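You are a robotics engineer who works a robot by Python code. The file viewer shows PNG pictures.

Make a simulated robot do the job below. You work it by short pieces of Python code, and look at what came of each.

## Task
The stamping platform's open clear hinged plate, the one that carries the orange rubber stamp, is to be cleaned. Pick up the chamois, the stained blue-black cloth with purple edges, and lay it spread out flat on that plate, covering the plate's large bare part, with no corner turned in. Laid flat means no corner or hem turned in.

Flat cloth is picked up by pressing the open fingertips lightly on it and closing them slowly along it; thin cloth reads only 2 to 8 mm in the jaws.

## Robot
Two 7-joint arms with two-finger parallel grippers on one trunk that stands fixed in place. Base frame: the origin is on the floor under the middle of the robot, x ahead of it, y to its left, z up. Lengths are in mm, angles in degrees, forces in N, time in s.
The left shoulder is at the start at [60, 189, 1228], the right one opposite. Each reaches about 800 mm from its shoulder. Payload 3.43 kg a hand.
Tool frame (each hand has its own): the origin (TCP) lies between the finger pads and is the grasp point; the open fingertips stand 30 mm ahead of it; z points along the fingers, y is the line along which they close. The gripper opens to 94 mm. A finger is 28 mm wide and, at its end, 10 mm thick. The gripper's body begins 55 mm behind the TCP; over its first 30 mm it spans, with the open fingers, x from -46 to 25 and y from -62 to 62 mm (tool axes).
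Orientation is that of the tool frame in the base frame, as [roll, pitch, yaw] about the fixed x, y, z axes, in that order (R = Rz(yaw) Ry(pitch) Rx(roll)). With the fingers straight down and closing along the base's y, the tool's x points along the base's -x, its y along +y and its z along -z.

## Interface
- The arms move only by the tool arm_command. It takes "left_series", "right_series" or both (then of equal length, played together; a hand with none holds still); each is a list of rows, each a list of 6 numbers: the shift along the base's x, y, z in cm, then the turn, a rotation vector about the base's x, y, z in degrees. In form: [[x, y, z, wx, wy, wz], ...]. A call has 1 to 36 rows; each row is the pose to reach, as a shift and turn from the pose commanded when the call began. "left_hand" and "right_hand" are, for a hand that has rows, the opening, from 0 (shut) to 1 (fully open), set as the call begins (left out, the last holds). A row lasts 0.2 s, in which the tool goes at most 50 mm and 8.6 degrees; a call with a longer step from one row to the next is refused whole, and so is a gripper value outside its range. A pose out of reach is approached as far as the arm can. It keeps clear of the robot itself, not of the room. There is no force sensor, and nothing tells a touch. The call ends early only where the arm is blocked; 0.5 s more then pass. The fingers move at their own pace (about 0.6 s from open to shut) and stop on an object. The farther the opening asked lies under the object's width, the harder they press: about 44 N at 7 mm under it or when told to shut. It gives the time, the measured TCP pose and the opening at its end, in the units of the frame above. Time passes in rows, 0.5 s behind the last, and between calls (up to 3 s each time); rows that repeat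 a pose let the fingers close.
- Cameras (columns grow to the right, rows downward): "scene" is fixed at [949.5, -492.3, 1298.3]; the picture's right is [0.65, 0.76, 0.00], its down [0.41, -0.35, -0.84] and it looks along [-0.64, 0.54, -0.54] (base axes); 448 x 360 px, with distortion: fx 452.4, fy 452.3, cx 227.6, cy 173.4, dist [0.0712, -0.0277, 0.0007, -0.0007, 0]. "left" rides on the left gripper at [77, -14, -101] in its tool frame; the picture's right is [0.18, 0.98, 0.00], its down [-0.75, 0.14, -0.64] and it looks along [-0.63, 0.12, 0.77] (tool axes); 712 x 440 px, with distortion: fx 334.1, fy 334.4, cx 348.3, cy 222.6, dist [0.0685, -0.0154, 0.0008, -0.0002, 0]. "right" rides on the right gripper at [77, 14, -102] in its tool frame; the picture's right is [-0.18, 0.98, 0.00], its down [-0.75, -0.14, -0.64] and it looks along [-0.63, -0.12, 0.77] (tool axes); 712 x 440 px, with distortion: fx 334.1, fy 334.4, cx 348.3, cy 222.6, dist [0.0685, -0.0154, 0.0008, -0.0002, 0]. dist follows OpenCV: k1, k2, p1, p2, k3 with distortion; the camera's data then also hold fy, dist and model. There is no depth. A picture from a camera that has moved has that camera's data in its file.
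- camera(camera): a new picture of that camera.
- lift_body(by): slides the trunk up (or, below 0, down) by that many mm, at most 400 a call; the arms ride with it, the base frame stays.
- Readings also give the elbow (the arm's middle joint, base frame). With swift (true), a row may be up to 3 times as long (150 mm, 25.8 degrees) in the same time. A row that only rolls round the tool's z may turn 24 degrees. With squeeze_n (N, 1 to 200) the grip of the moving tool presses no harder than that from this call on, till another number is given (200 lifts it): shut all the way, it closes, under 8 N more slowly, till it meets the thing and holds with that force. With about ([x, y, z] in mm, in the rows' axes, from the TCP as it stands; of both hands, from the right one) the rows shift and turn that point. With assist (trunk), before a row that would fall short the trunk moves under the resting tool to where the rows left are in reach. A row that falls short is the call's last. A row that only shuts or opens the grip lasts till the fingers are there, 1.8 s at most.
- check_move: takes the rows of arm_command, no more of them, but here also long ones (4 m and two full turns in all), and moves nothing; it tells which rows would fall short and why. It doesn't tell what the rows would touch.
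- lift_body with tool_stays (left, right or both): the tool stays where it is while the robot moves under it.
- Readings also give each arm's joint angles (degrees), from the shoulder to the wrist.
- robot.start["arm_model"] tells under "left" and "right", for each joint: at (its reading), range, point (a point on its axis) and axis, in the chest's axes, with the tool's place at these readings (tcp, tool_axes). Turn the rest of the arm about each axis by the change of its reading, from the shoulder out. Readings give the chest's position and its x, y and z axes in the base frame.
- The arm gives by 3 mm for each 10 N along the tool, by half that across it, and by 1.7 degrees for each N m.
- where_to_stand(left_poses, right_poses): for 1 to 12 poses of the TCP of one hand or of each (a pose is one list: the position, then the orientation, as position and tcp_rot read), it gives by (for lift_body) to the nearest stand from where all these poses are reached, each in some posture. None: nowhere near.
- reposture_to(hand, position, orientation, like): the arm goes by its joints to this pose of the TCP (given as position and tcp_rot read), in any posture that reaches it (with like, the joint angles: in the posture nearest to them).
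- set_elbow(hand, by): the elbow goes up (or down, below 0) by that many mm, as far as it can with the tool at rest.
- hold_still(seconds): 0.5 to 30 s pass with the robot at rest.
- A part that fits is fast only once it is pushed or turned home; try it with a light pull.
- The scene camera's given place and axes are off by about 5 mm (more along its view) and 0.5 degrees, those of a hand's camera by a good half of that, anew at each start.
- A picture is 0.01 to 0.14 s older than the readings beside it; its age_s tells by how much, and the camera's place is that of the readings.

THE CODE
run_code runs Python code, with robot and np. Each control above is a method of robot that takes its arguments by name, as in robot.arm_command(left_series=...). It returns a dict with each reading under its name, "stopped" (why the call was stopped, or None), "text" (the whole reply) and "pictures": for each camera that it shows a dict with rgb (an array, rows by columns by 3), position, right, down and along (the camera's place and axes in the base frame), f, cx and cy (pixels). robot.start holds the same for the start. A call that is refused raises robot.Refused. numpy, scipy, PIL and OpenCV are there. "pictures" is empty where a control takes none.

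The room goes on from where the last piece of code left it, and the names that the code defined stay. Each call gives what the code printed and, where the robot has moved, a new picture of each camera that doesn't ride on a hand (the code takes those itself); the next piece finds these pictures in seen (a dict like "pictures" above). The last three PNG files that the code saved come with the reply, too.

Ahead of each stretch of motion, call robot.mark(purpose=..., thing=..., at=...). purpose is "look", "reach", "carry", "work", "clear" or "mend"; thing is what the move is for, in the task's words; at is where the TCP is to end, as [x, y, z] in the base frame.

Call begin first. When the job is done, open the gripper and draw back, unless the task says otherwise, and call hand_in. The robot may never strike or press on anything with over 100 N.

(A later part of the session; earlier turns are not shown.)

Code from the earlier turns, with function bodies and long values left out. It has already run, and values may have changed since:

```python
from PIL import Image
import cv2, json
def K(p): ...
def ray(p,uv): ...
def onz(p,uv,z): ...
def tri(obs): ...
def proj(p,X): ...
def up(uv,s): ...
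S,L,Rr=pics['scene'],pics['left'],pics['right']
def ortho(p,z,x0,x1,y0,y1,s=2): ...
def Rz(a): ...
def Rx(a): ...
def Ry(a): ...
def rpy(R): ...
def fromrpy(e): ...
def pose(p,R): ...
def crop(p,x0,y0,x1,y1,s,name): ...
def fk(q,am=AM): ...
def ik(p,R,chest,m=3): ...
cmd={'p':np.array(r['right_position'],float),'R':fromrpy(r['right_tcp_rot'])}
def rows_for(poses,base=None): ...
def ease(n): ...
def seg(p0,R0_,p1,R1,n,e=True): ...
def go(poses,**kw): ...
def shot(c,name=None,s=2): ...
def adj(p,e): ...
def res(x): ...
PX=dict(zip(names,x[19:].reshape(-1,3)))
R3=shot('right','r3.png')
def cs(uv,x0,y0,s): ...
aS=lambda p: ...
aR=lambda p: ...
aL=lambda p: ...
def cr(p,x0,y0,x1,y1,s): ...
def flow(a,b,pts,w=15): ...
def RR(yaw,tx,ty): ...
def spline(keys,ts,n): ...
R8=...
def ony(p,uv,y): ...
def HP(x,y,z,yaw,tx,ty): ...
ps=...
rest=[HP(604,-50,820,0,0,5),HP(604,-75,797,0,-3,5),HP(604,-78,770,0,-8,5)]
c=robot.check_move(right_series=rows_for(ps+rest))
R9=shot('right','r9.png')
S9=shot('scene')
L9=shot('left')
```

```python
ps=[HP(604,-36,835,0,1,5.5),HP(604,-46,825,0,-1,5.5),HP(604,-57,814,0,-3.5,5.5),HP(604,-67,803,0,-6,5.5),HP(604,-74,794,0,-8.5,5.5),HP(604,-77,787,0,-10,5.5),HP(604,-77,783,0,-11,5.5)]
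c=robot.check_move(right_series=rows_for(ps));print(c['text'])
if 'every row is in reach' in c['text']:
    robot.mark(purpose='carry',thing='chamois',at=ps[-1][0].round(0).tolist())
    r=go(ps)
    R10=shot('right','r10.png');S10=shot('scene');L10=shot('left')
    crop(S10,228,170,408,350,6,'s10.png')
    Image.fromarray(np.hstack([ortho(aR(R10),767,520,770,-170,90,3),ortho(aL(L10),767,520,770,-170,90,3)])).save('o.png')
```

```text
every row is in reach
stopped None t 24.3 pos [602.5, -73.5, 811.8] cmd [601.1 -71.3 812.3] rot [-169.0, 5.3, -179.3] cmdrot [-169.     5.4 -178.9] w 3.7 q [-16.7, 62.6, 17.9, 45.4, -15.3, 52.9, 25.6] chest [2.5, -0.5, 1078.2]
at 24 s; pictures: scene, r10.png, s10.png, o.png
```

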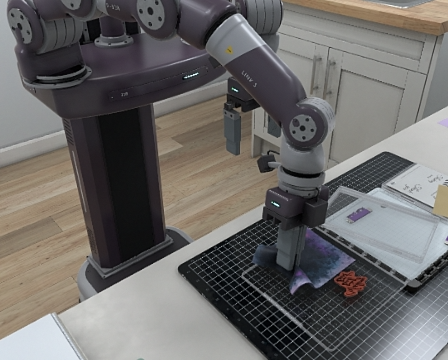

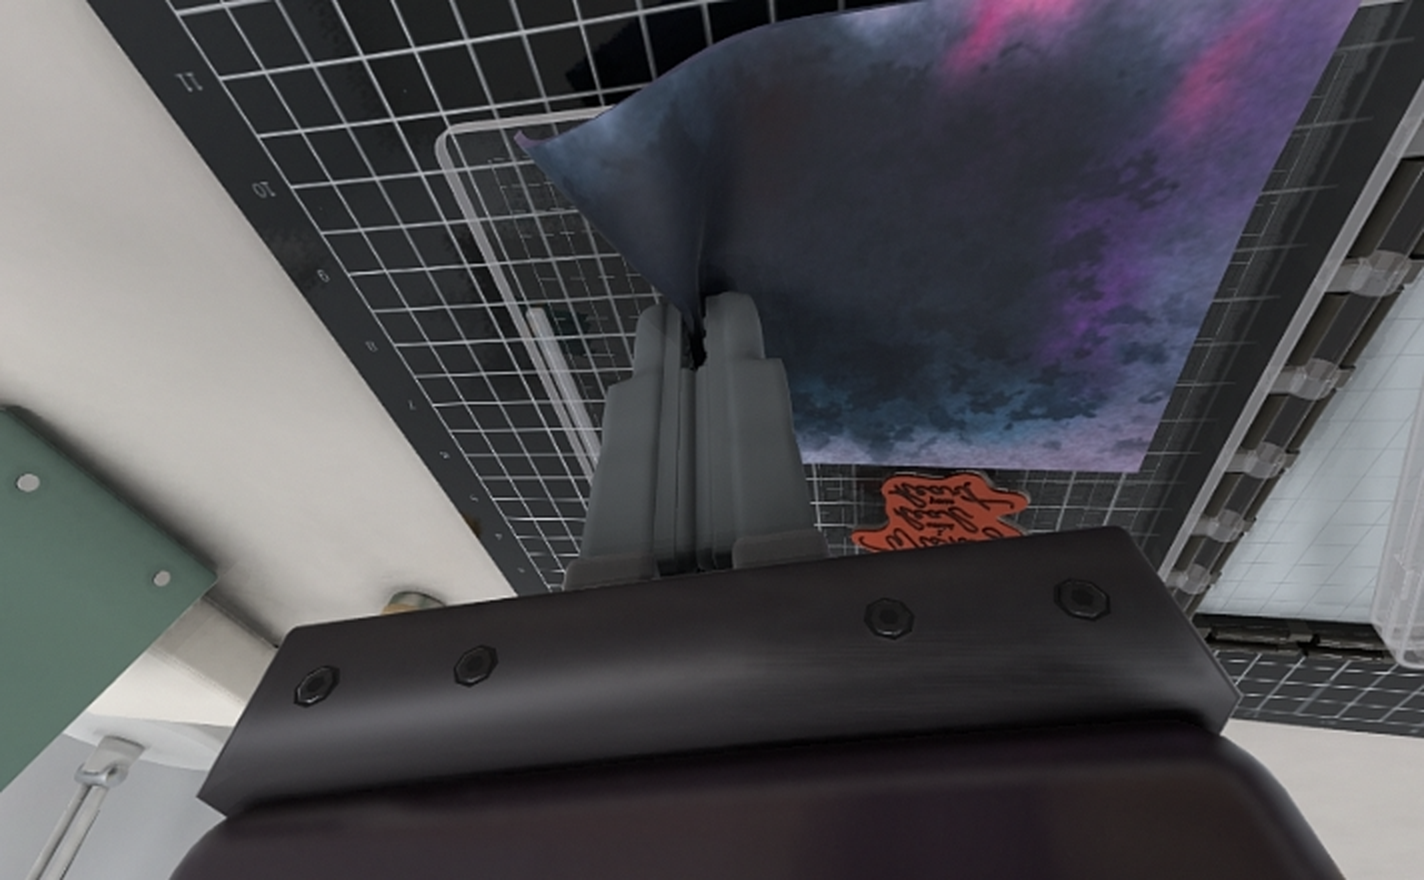

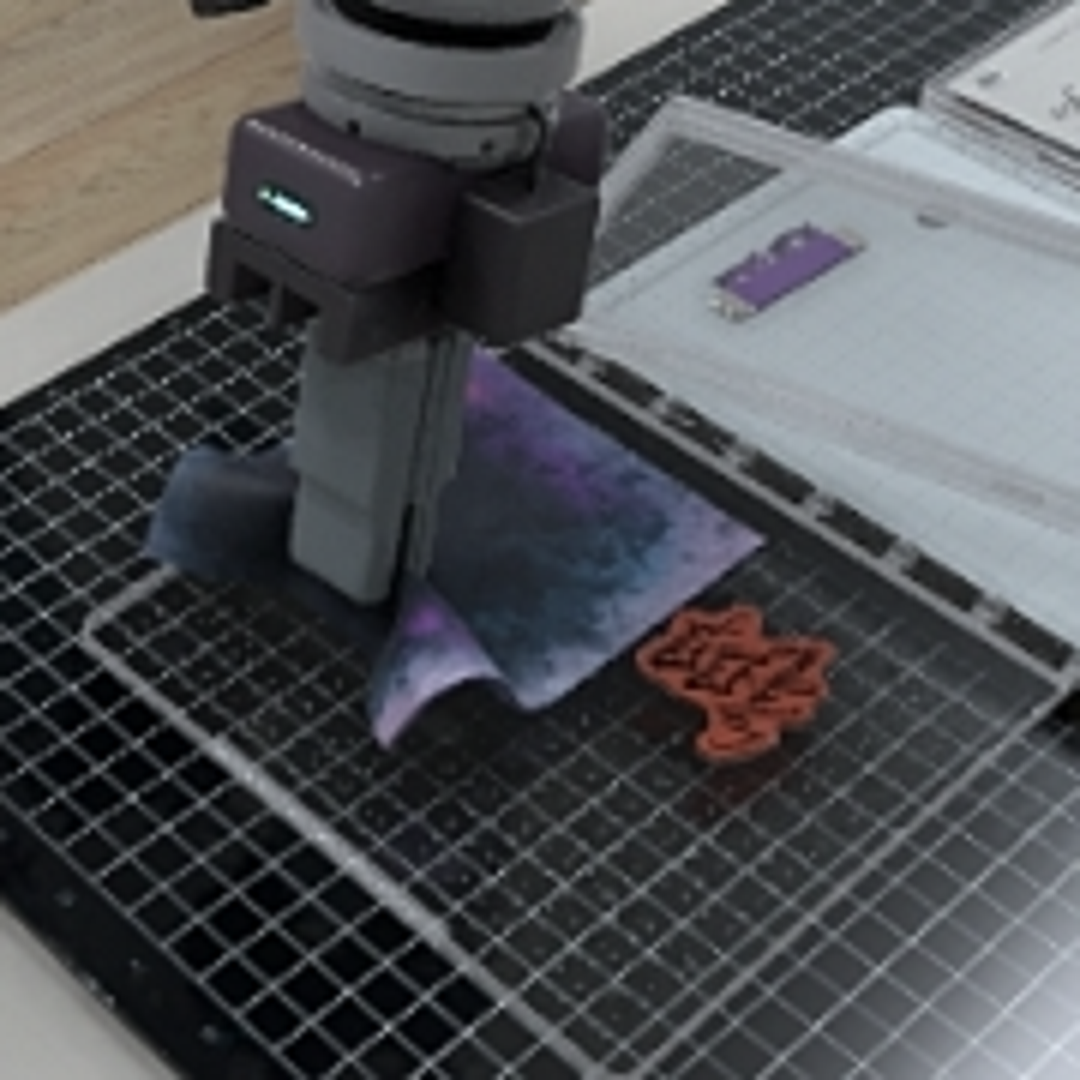

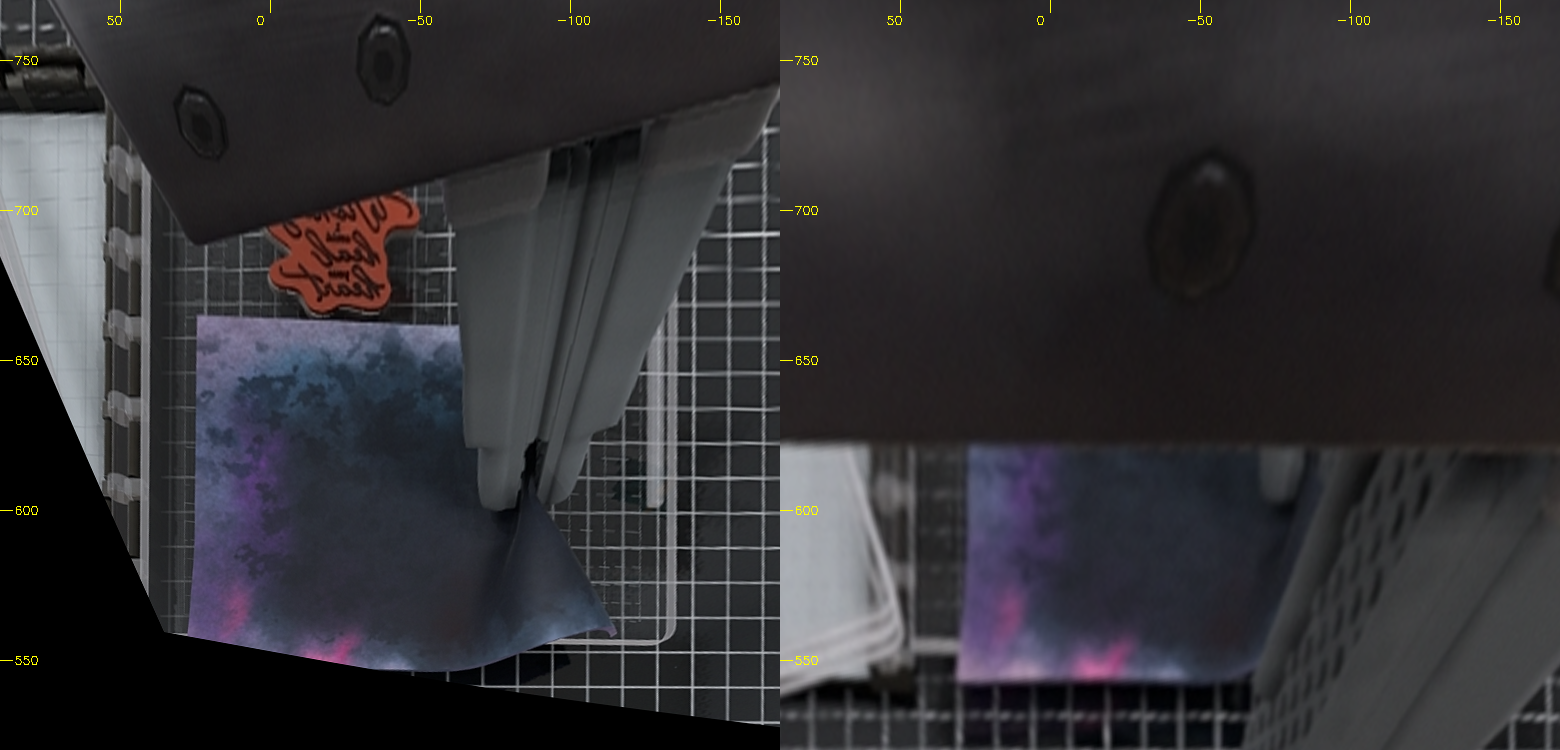

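```python
robot.mark(purpose='clear',thing='chamois',at=[580,-150,880])
r=go([(cmd['p'].copy(),cmd['R'])],right_hand=0.55)
R11=shot('right','r11.png');S11=shot('scene')
crop(S11,228,170,408,350,6,'s11.png')
Image.fromarray(np.hstack([ortho(aR(R11),766,520,770,-170,90,3),ortho(aS(S11),766,520,770,-170,90,3)])).save('o.png')
```

```text
stopped None t 25.1 pos [600.5, -72.4, 811.3] cmd [601.1 -71.3 812.3] rot [-169.0, 5.2, -179.3] cmdrot [-169.     5.4 -178.9] w 51.4 q [-16.6, 62.5, 18.0, 45.5, -15.2, 52.9, 25.5] chest [2.5, -0.5, 1078.2]
at 25 s; pictures: scene, r11.png, s11.png, o.png
```

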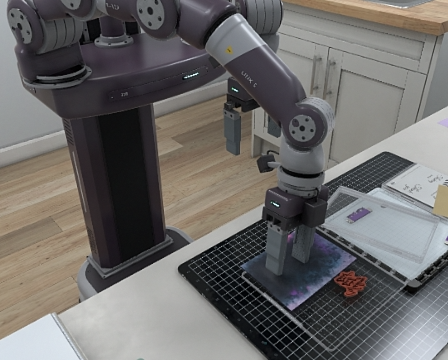

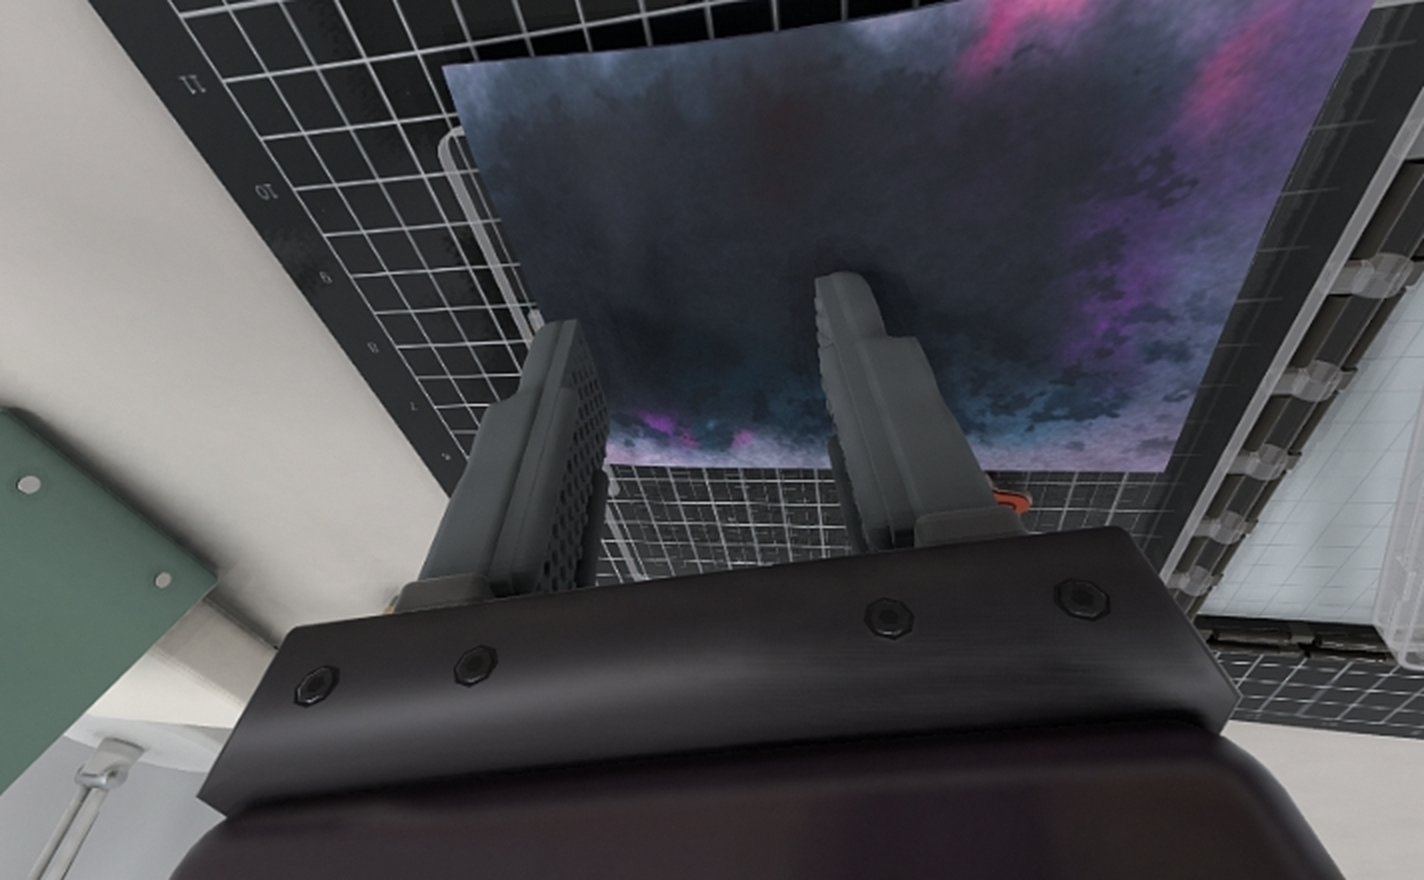

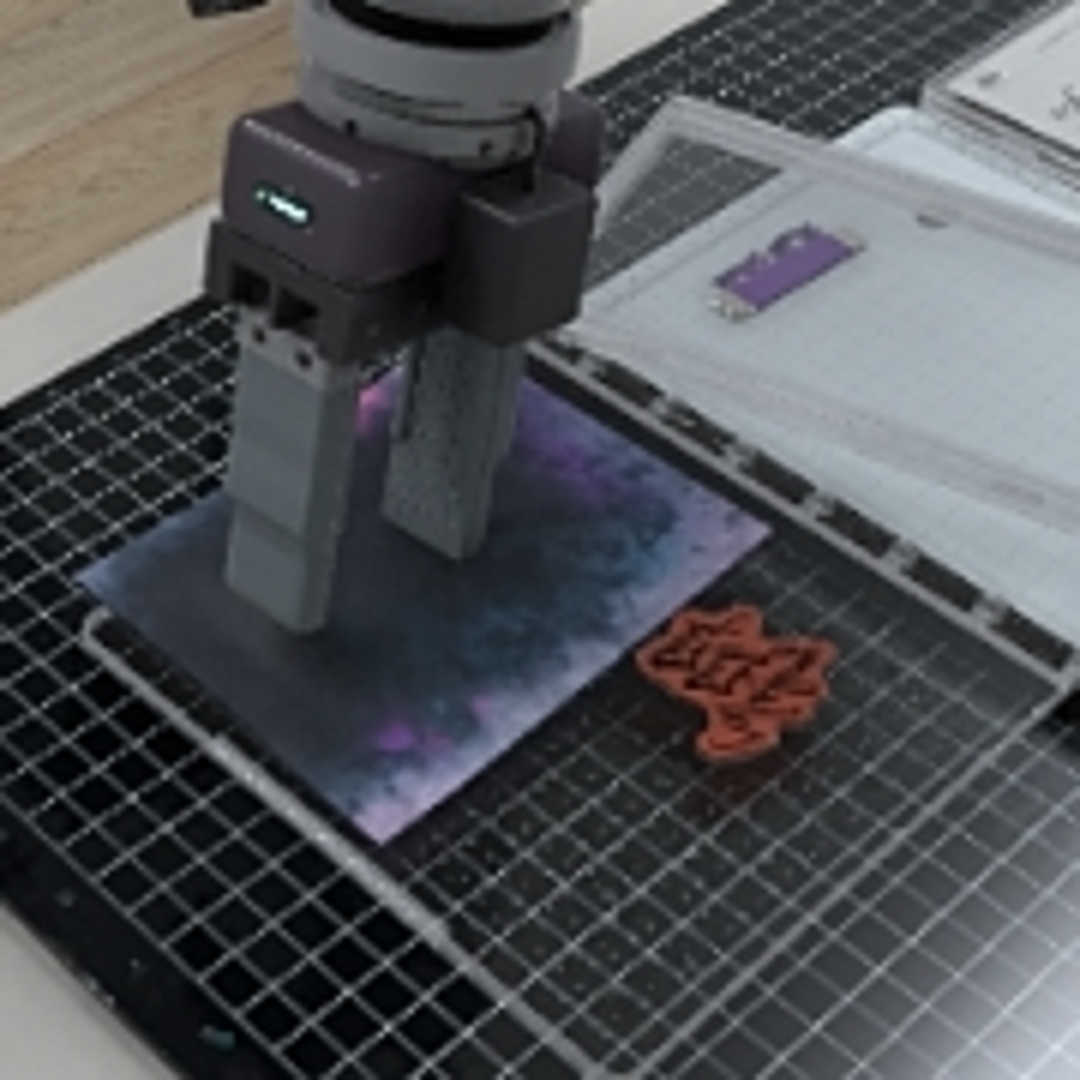

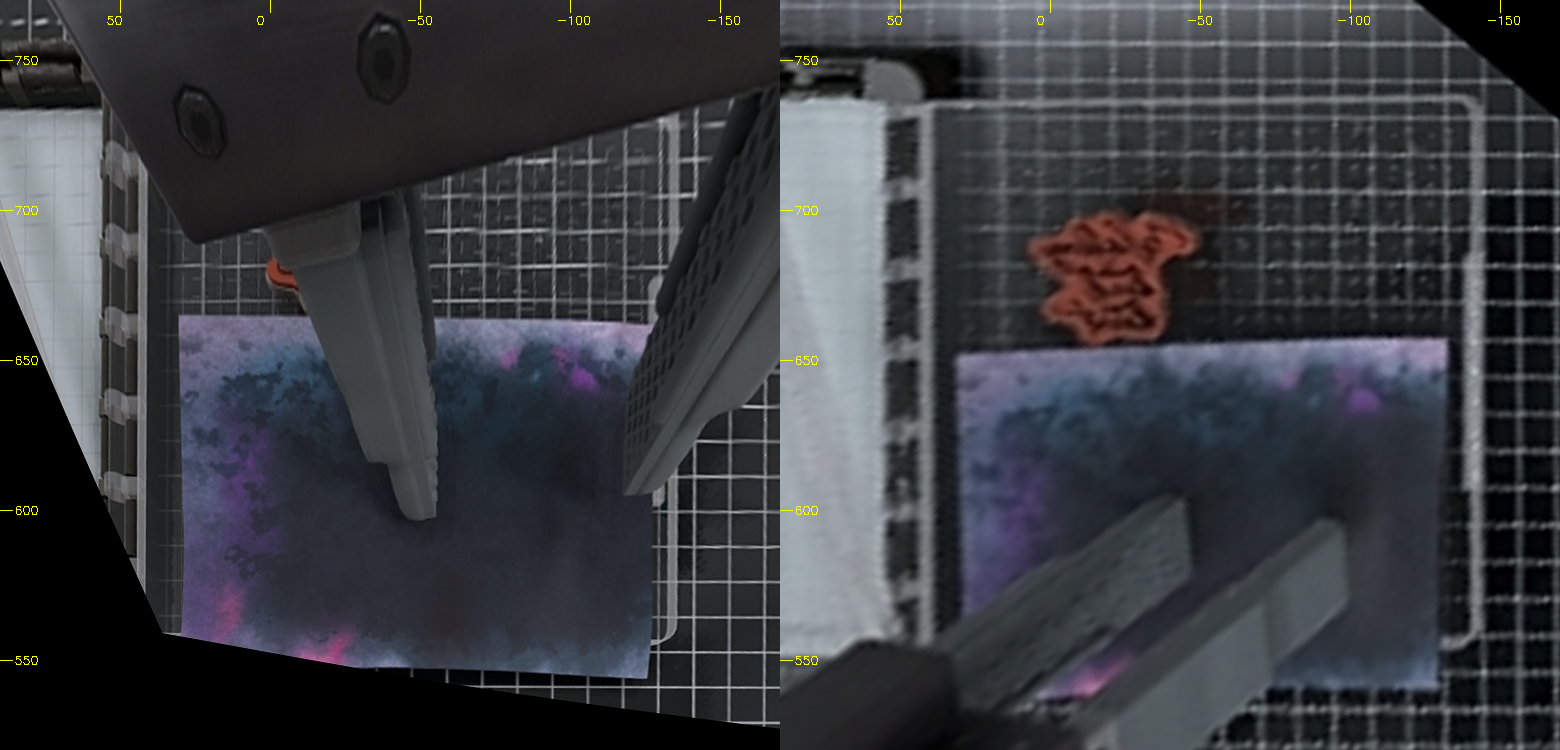

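```python
robot.mark(purpose='clear',thing='chamois',at=[480,-170,930])
keys=[[601.1,-71.3,812.3,0,-11,5.5],[598,-73,835,0,-9,6],[570,-100,885,0,-5,6],[480,-170,930,0,0,3]]
ps=spline(keys,[0,1.5,4,8],8)
c=robot.check_move(right_series=rows_for(ps));print(c['text'])
if 'every row is in reach' in c['text']:
    r=go(ps,right_hand=1.0)
    R12=shot('right','r12.png');S12=shot('scene');L12=shot('left')
    crop(S12,228,170,408,350,6,'s12.png')
    Image.fromarray(np.hstack([ortho(aR(R12),767,520,770,-170,90,3),ortho(aS(S12),767,520,770,-170,90,3)])).save('o.png')
    print('scene',flow(S,S12,[(215,268),(262,330),(385,165),(350,283),(360,215),(415,185),(320,70)],11))
```

```text
every row is in reach
stopped None t 27.3 pos [480.9, -171.4, 929.0] cmd [ 480. -170.  930.] rot [-180.0, 3.1, 179.9] cmdrot [180.   3. 180.] w 93.9 q [-2.6, 18.0, 32.3, 85.3, -0.3, 41.2, 2.8] chest [2.3, -0.8, 1078.2]
scene [[-0.12999999523162842, -0.18000000715255737], [-0.2199999988079071, -0.20000000298023224], [-0.0, -0.009999999776482582], [-0.10999999940395355, -0.10000000149011612], [-0.03999999910593033, -0.07999999821186066], [0.009999999776482582, 0.0], [0.009999999776482582, 0.009999999776482582]]
at 27 s; pictures: scene, r12.png, s12.png, o.png
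```

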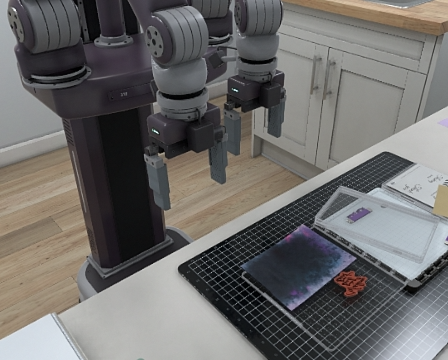

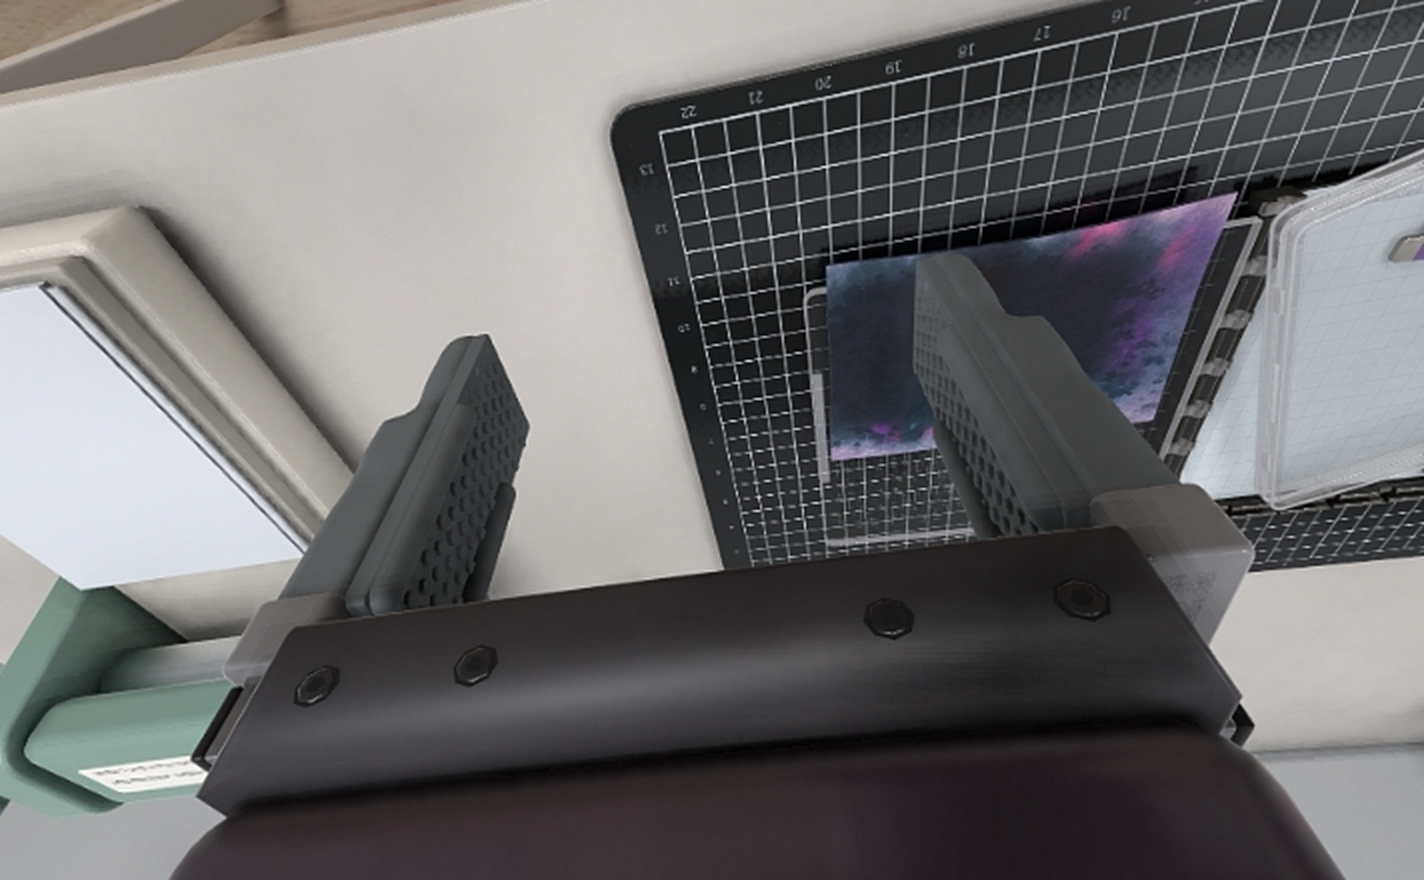

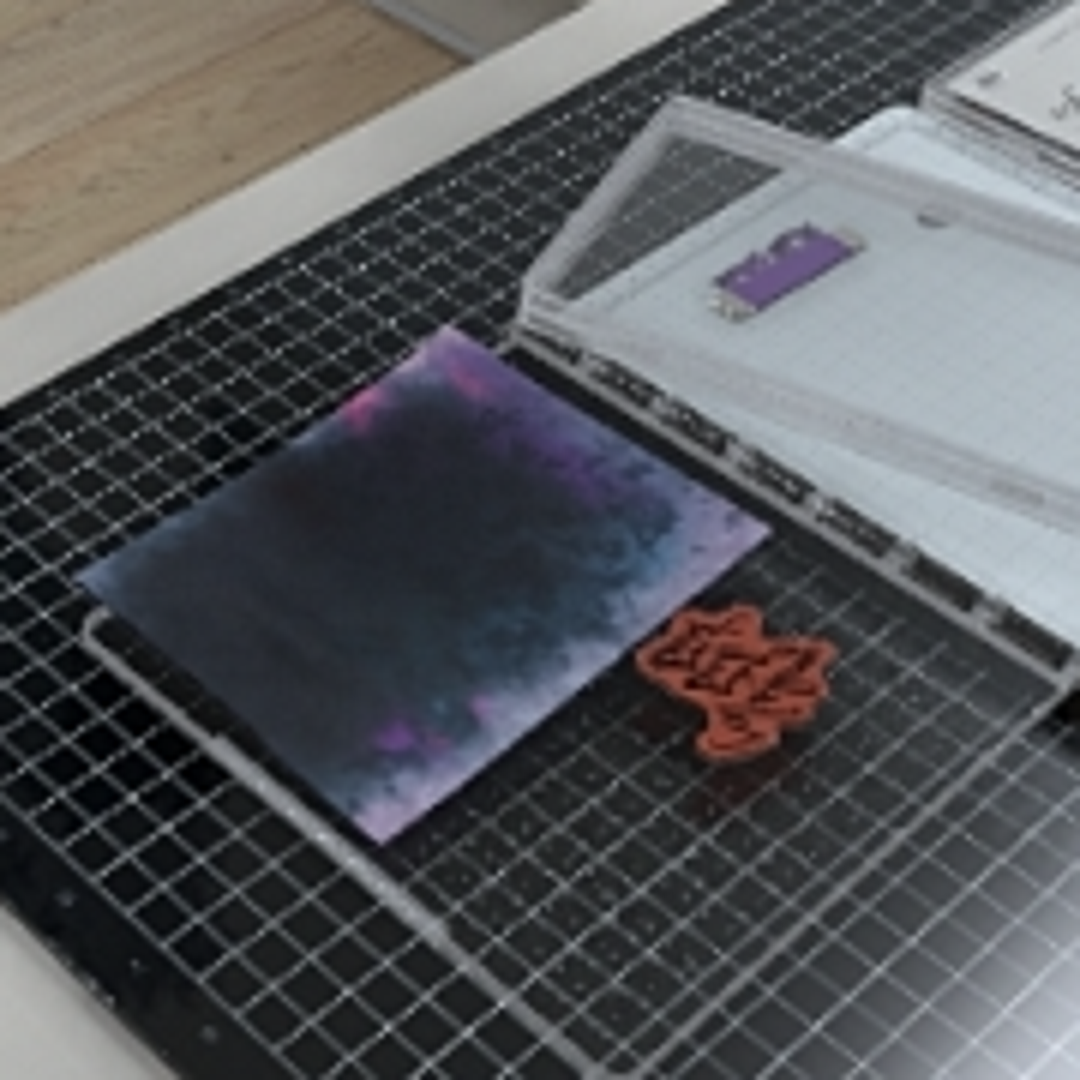

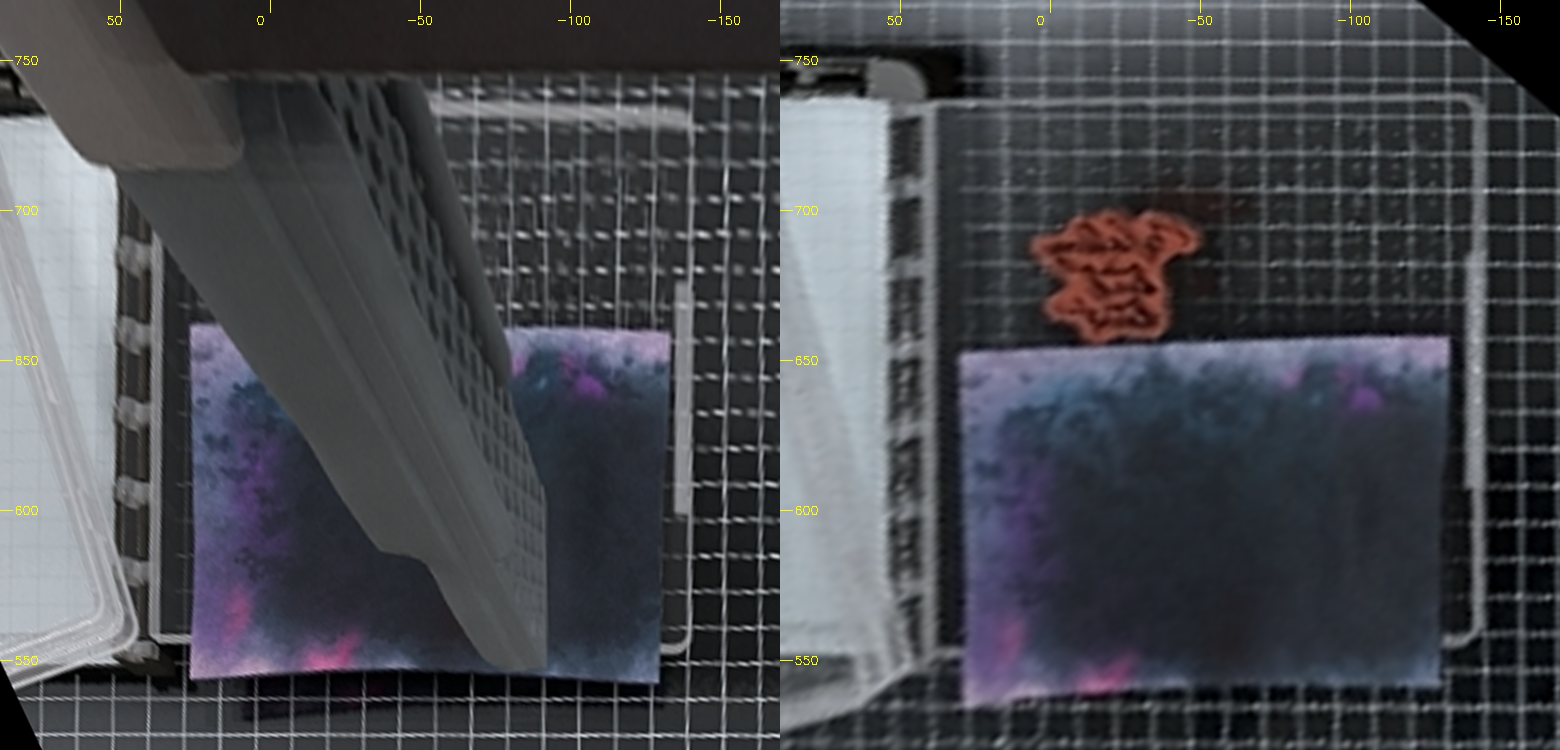

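```python
f=lambda s,rr,p=R12:tri([(aS(S12),cs(s,228,170,6)),(aR(p),up(rr,2))])
Q={'A':f((74,578),(827,266)),'B':f((448,325),(1237,191)),'C':f((772,528),(1165,471),R11),'D':f((381,847),(832,461)),'spot':f((394,738),(878,428)),'pink':f((362,407),(1098,236))}
for k,v in Q.items(): print(k,v)
for a,b in ['AB','BC','CD','DA']: print(a,b,np.linalg.norm(Q[a][0]-Q[b][0]).round(1))
```

```text
A (array([ 542.2, -129.5,  767.3]), [0.6, 0.6])
B (array([539.9,  22.1, 773.5]), [0.1, 0.1])
C (array([655.4,  25.7, 773.4]), [1.1, 1.1])
D (array([ 658.9, -133.3,  767.8]), [0.5, 0.5])
spot (array([ 638.4, -108.1,  769.7]), [0.6, 0.6])
pink (array([548.4, -23.8, 772.7]), [0.2, 0.2])
A B 151.7
B C 115.6
C D 159.1
D A 116.8
at 27 s; pictures: none, as the robot has not moved
```

```python
def ortho2(p,x0,x1,y0,y1,s,zf):
    xs=np.arange(x1,x0,-1/s);ys=np.arange(y1,y0,-1/s)
    X,Y=np.meshgrid(xs,ys,indexing='ij')
    P=np.stack([X.ravel(),Y.ravel(),zf(X.ravel(),Y.ravel())],1)
    uv=proj(p,P).reshape(X.shape+(2,)).astype(np.float32)
    return np.ascontiguousarray(cv2.remap(p['rgb'],uv[...,0],uv[...,1],cv2.INTER_CUBIC))
zf=lambda X,Y:767.3+(Y+130)*0.037
ims=[ortho2(p,525,675,-145,45,4,zf) for p in (aS(S12),aR(R12),aL(L12),aR(R11))]
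Image.fromarray(np.vstack([np.hstack(ims[:2]),np.hstack(ims[2:])])).save('o.png')
# the cloth as it lay at the start, in its own axes
def ortho3(p,c,ang,z,s=4):
    a=np.radians(ang);u=np.array([np.cos(a),np.sin(a),0]);v=np.array([np.sin(a),-np.cos(a),0])
    V,U=np.meshgrid(np.arange(75,-75,-1/s),np.arange(95,-95,-1/s),indexing='ij')
    P=np.array([c[0],c[1],z])+U.ravel()[:,None]*u+V.ravel()[:,None]*v
    uv=proj(p,P).reshape(U.shape+(2,)).astype(np.float32)
    return cv2.remap(p['rgb'],uv[...,0],uv[...,1],cv2.INTER_CUBIC)
c0=np.mean([PX[k] for k in 'ABCD'],0)
Image.fromarray(np.hstack([ortho3(aR(Rr),c0,17.2,755.2),ortho3(aR(R3),c0,17.2,755.2)])).save('a.png')
crop(R12,390,75,650,245,6,'b.png')
```

```text
at 27 s; pictures: o.png, a.png, b.png
```

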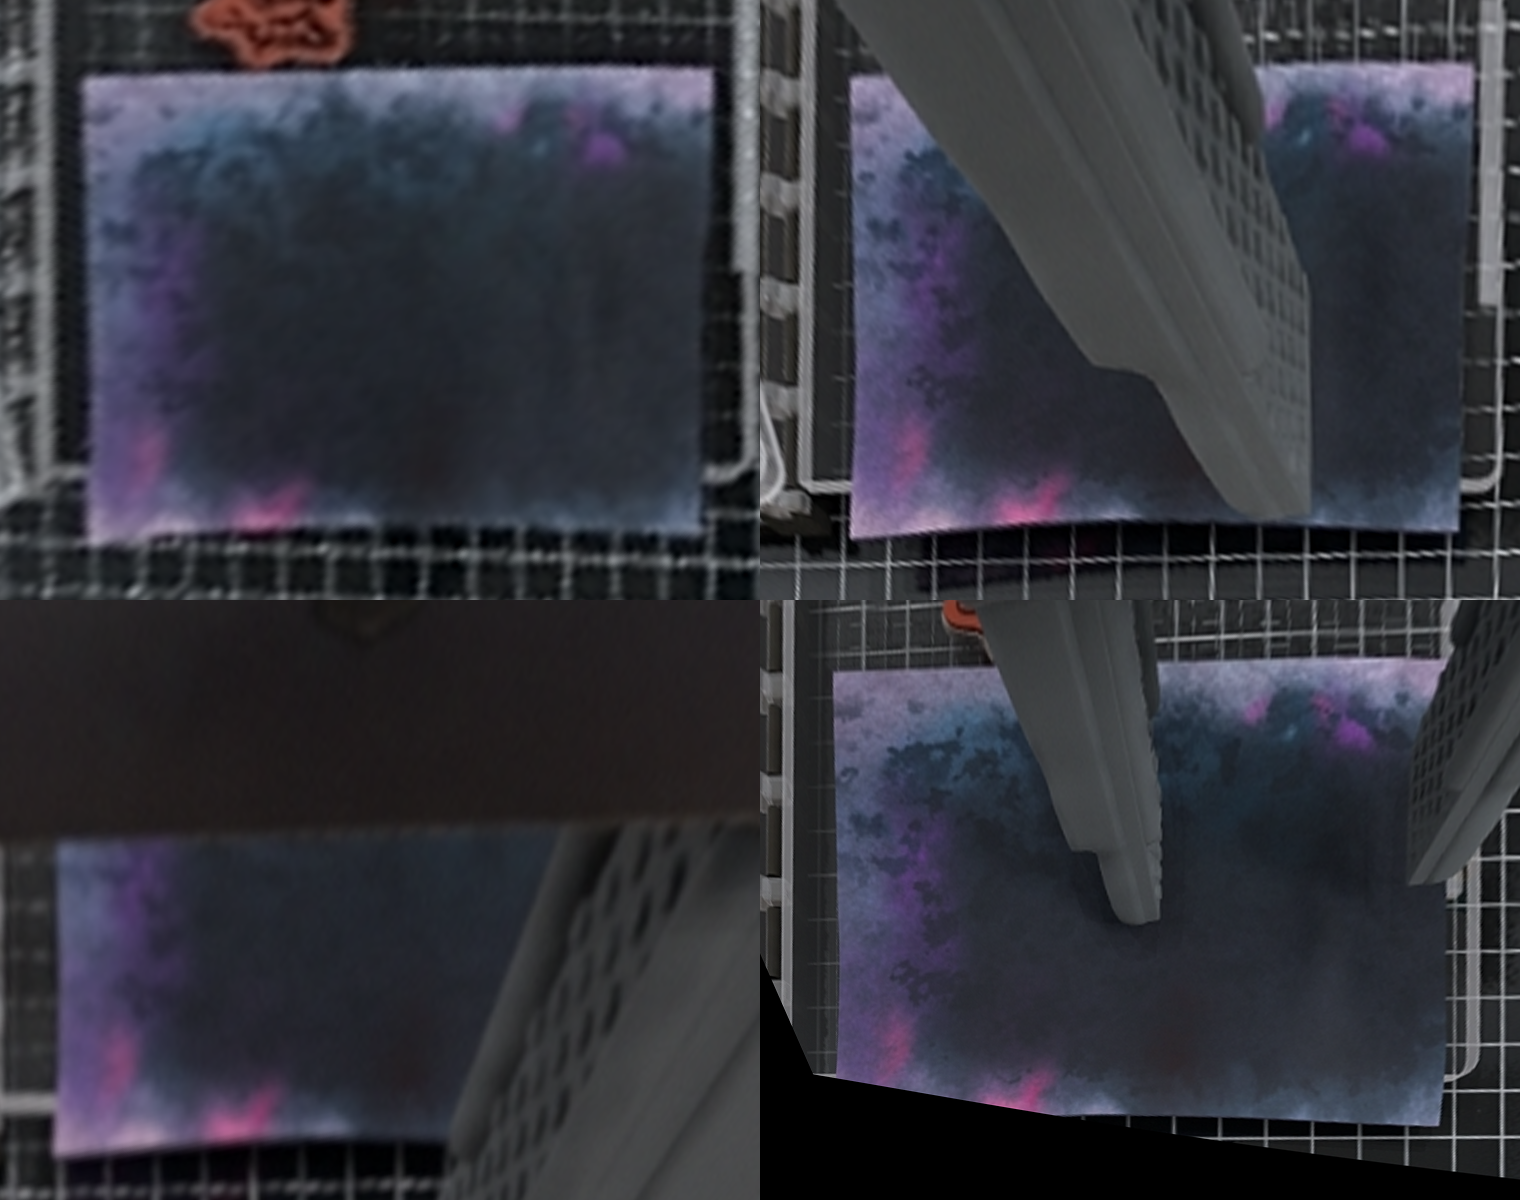

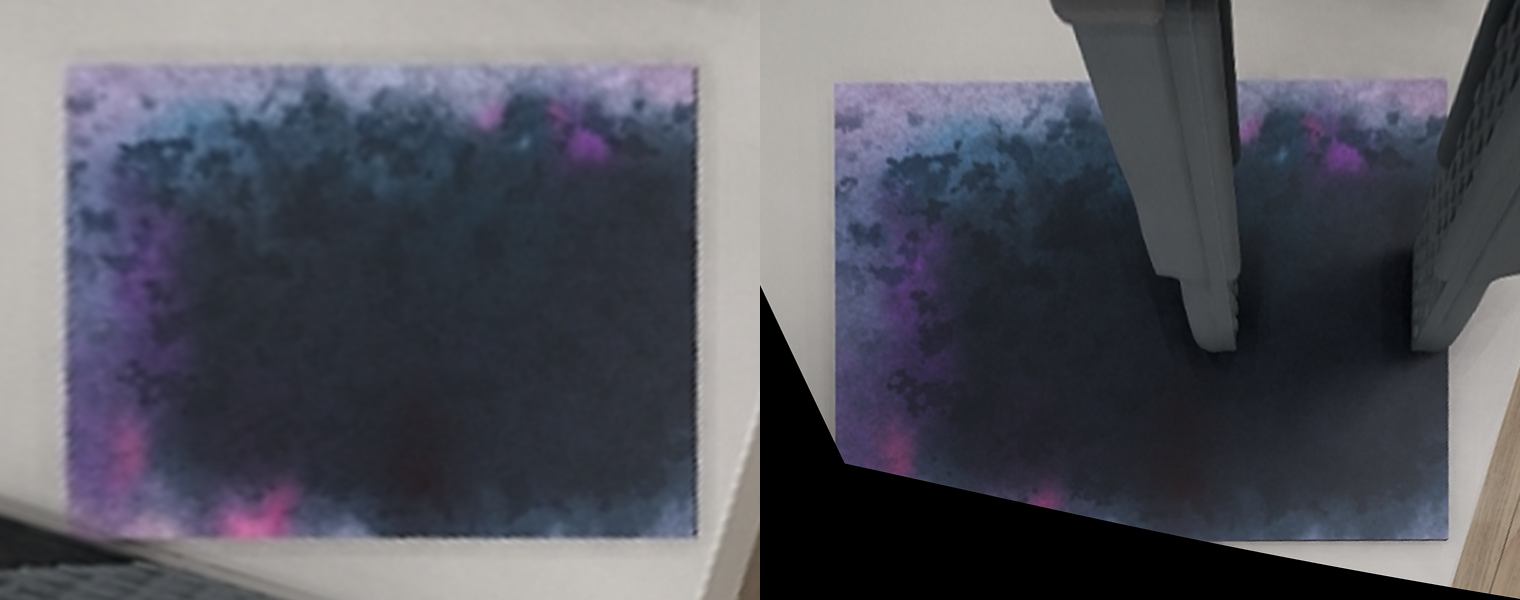

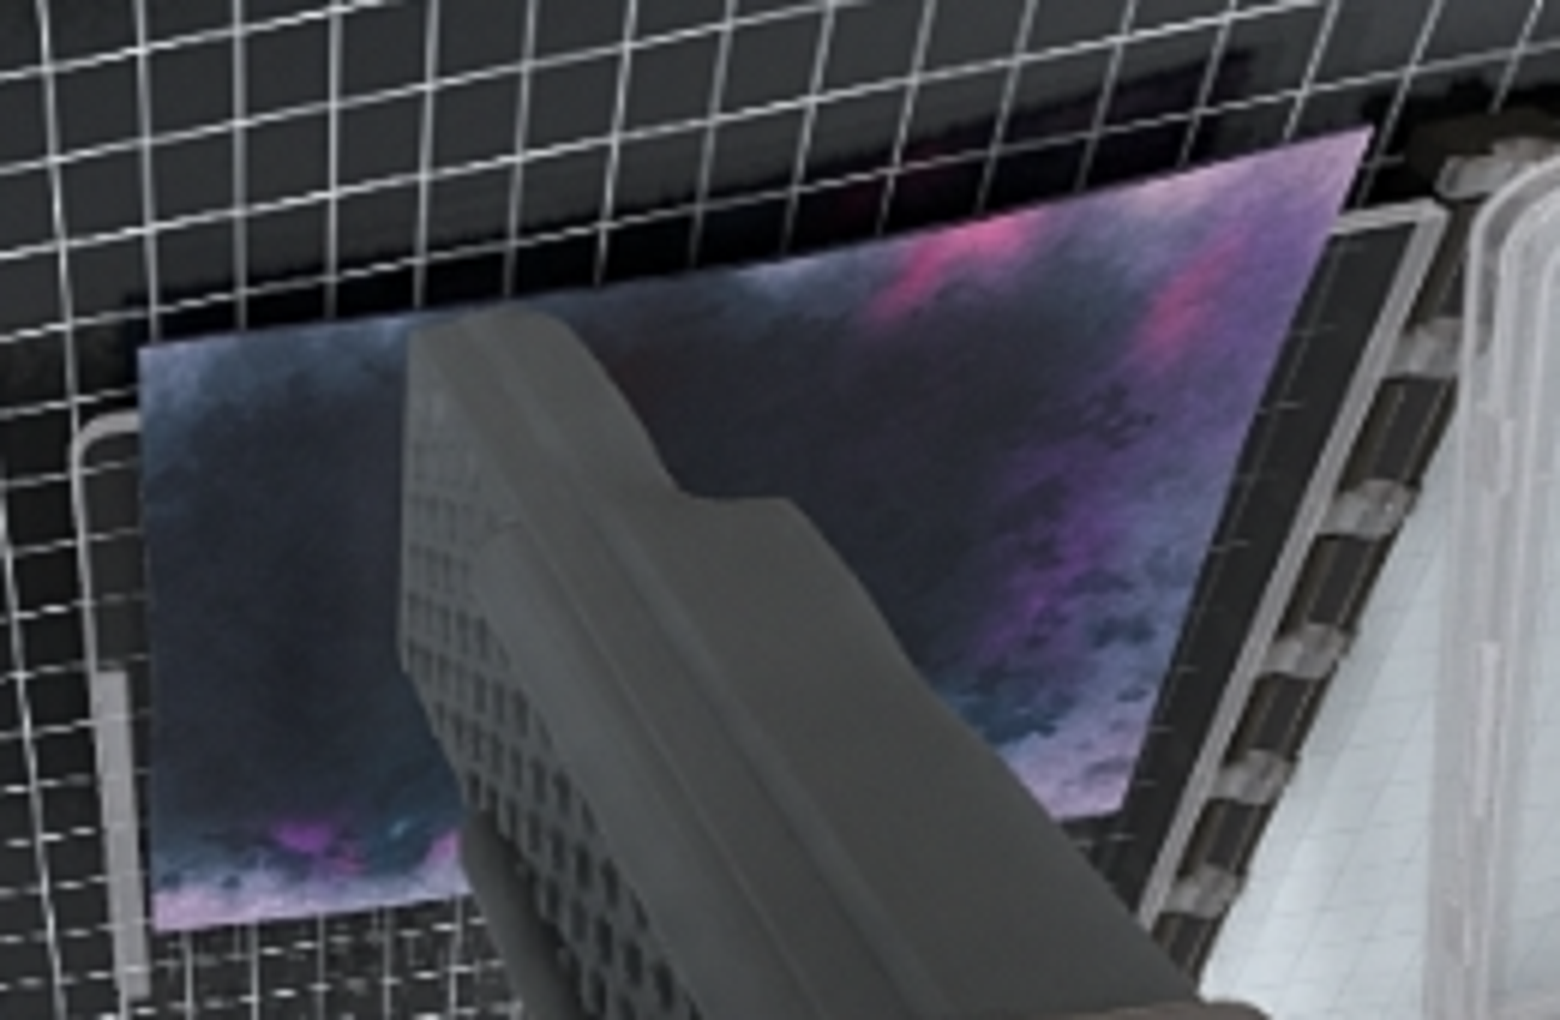

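Request:
hand_in()

```text
Handed in.
```

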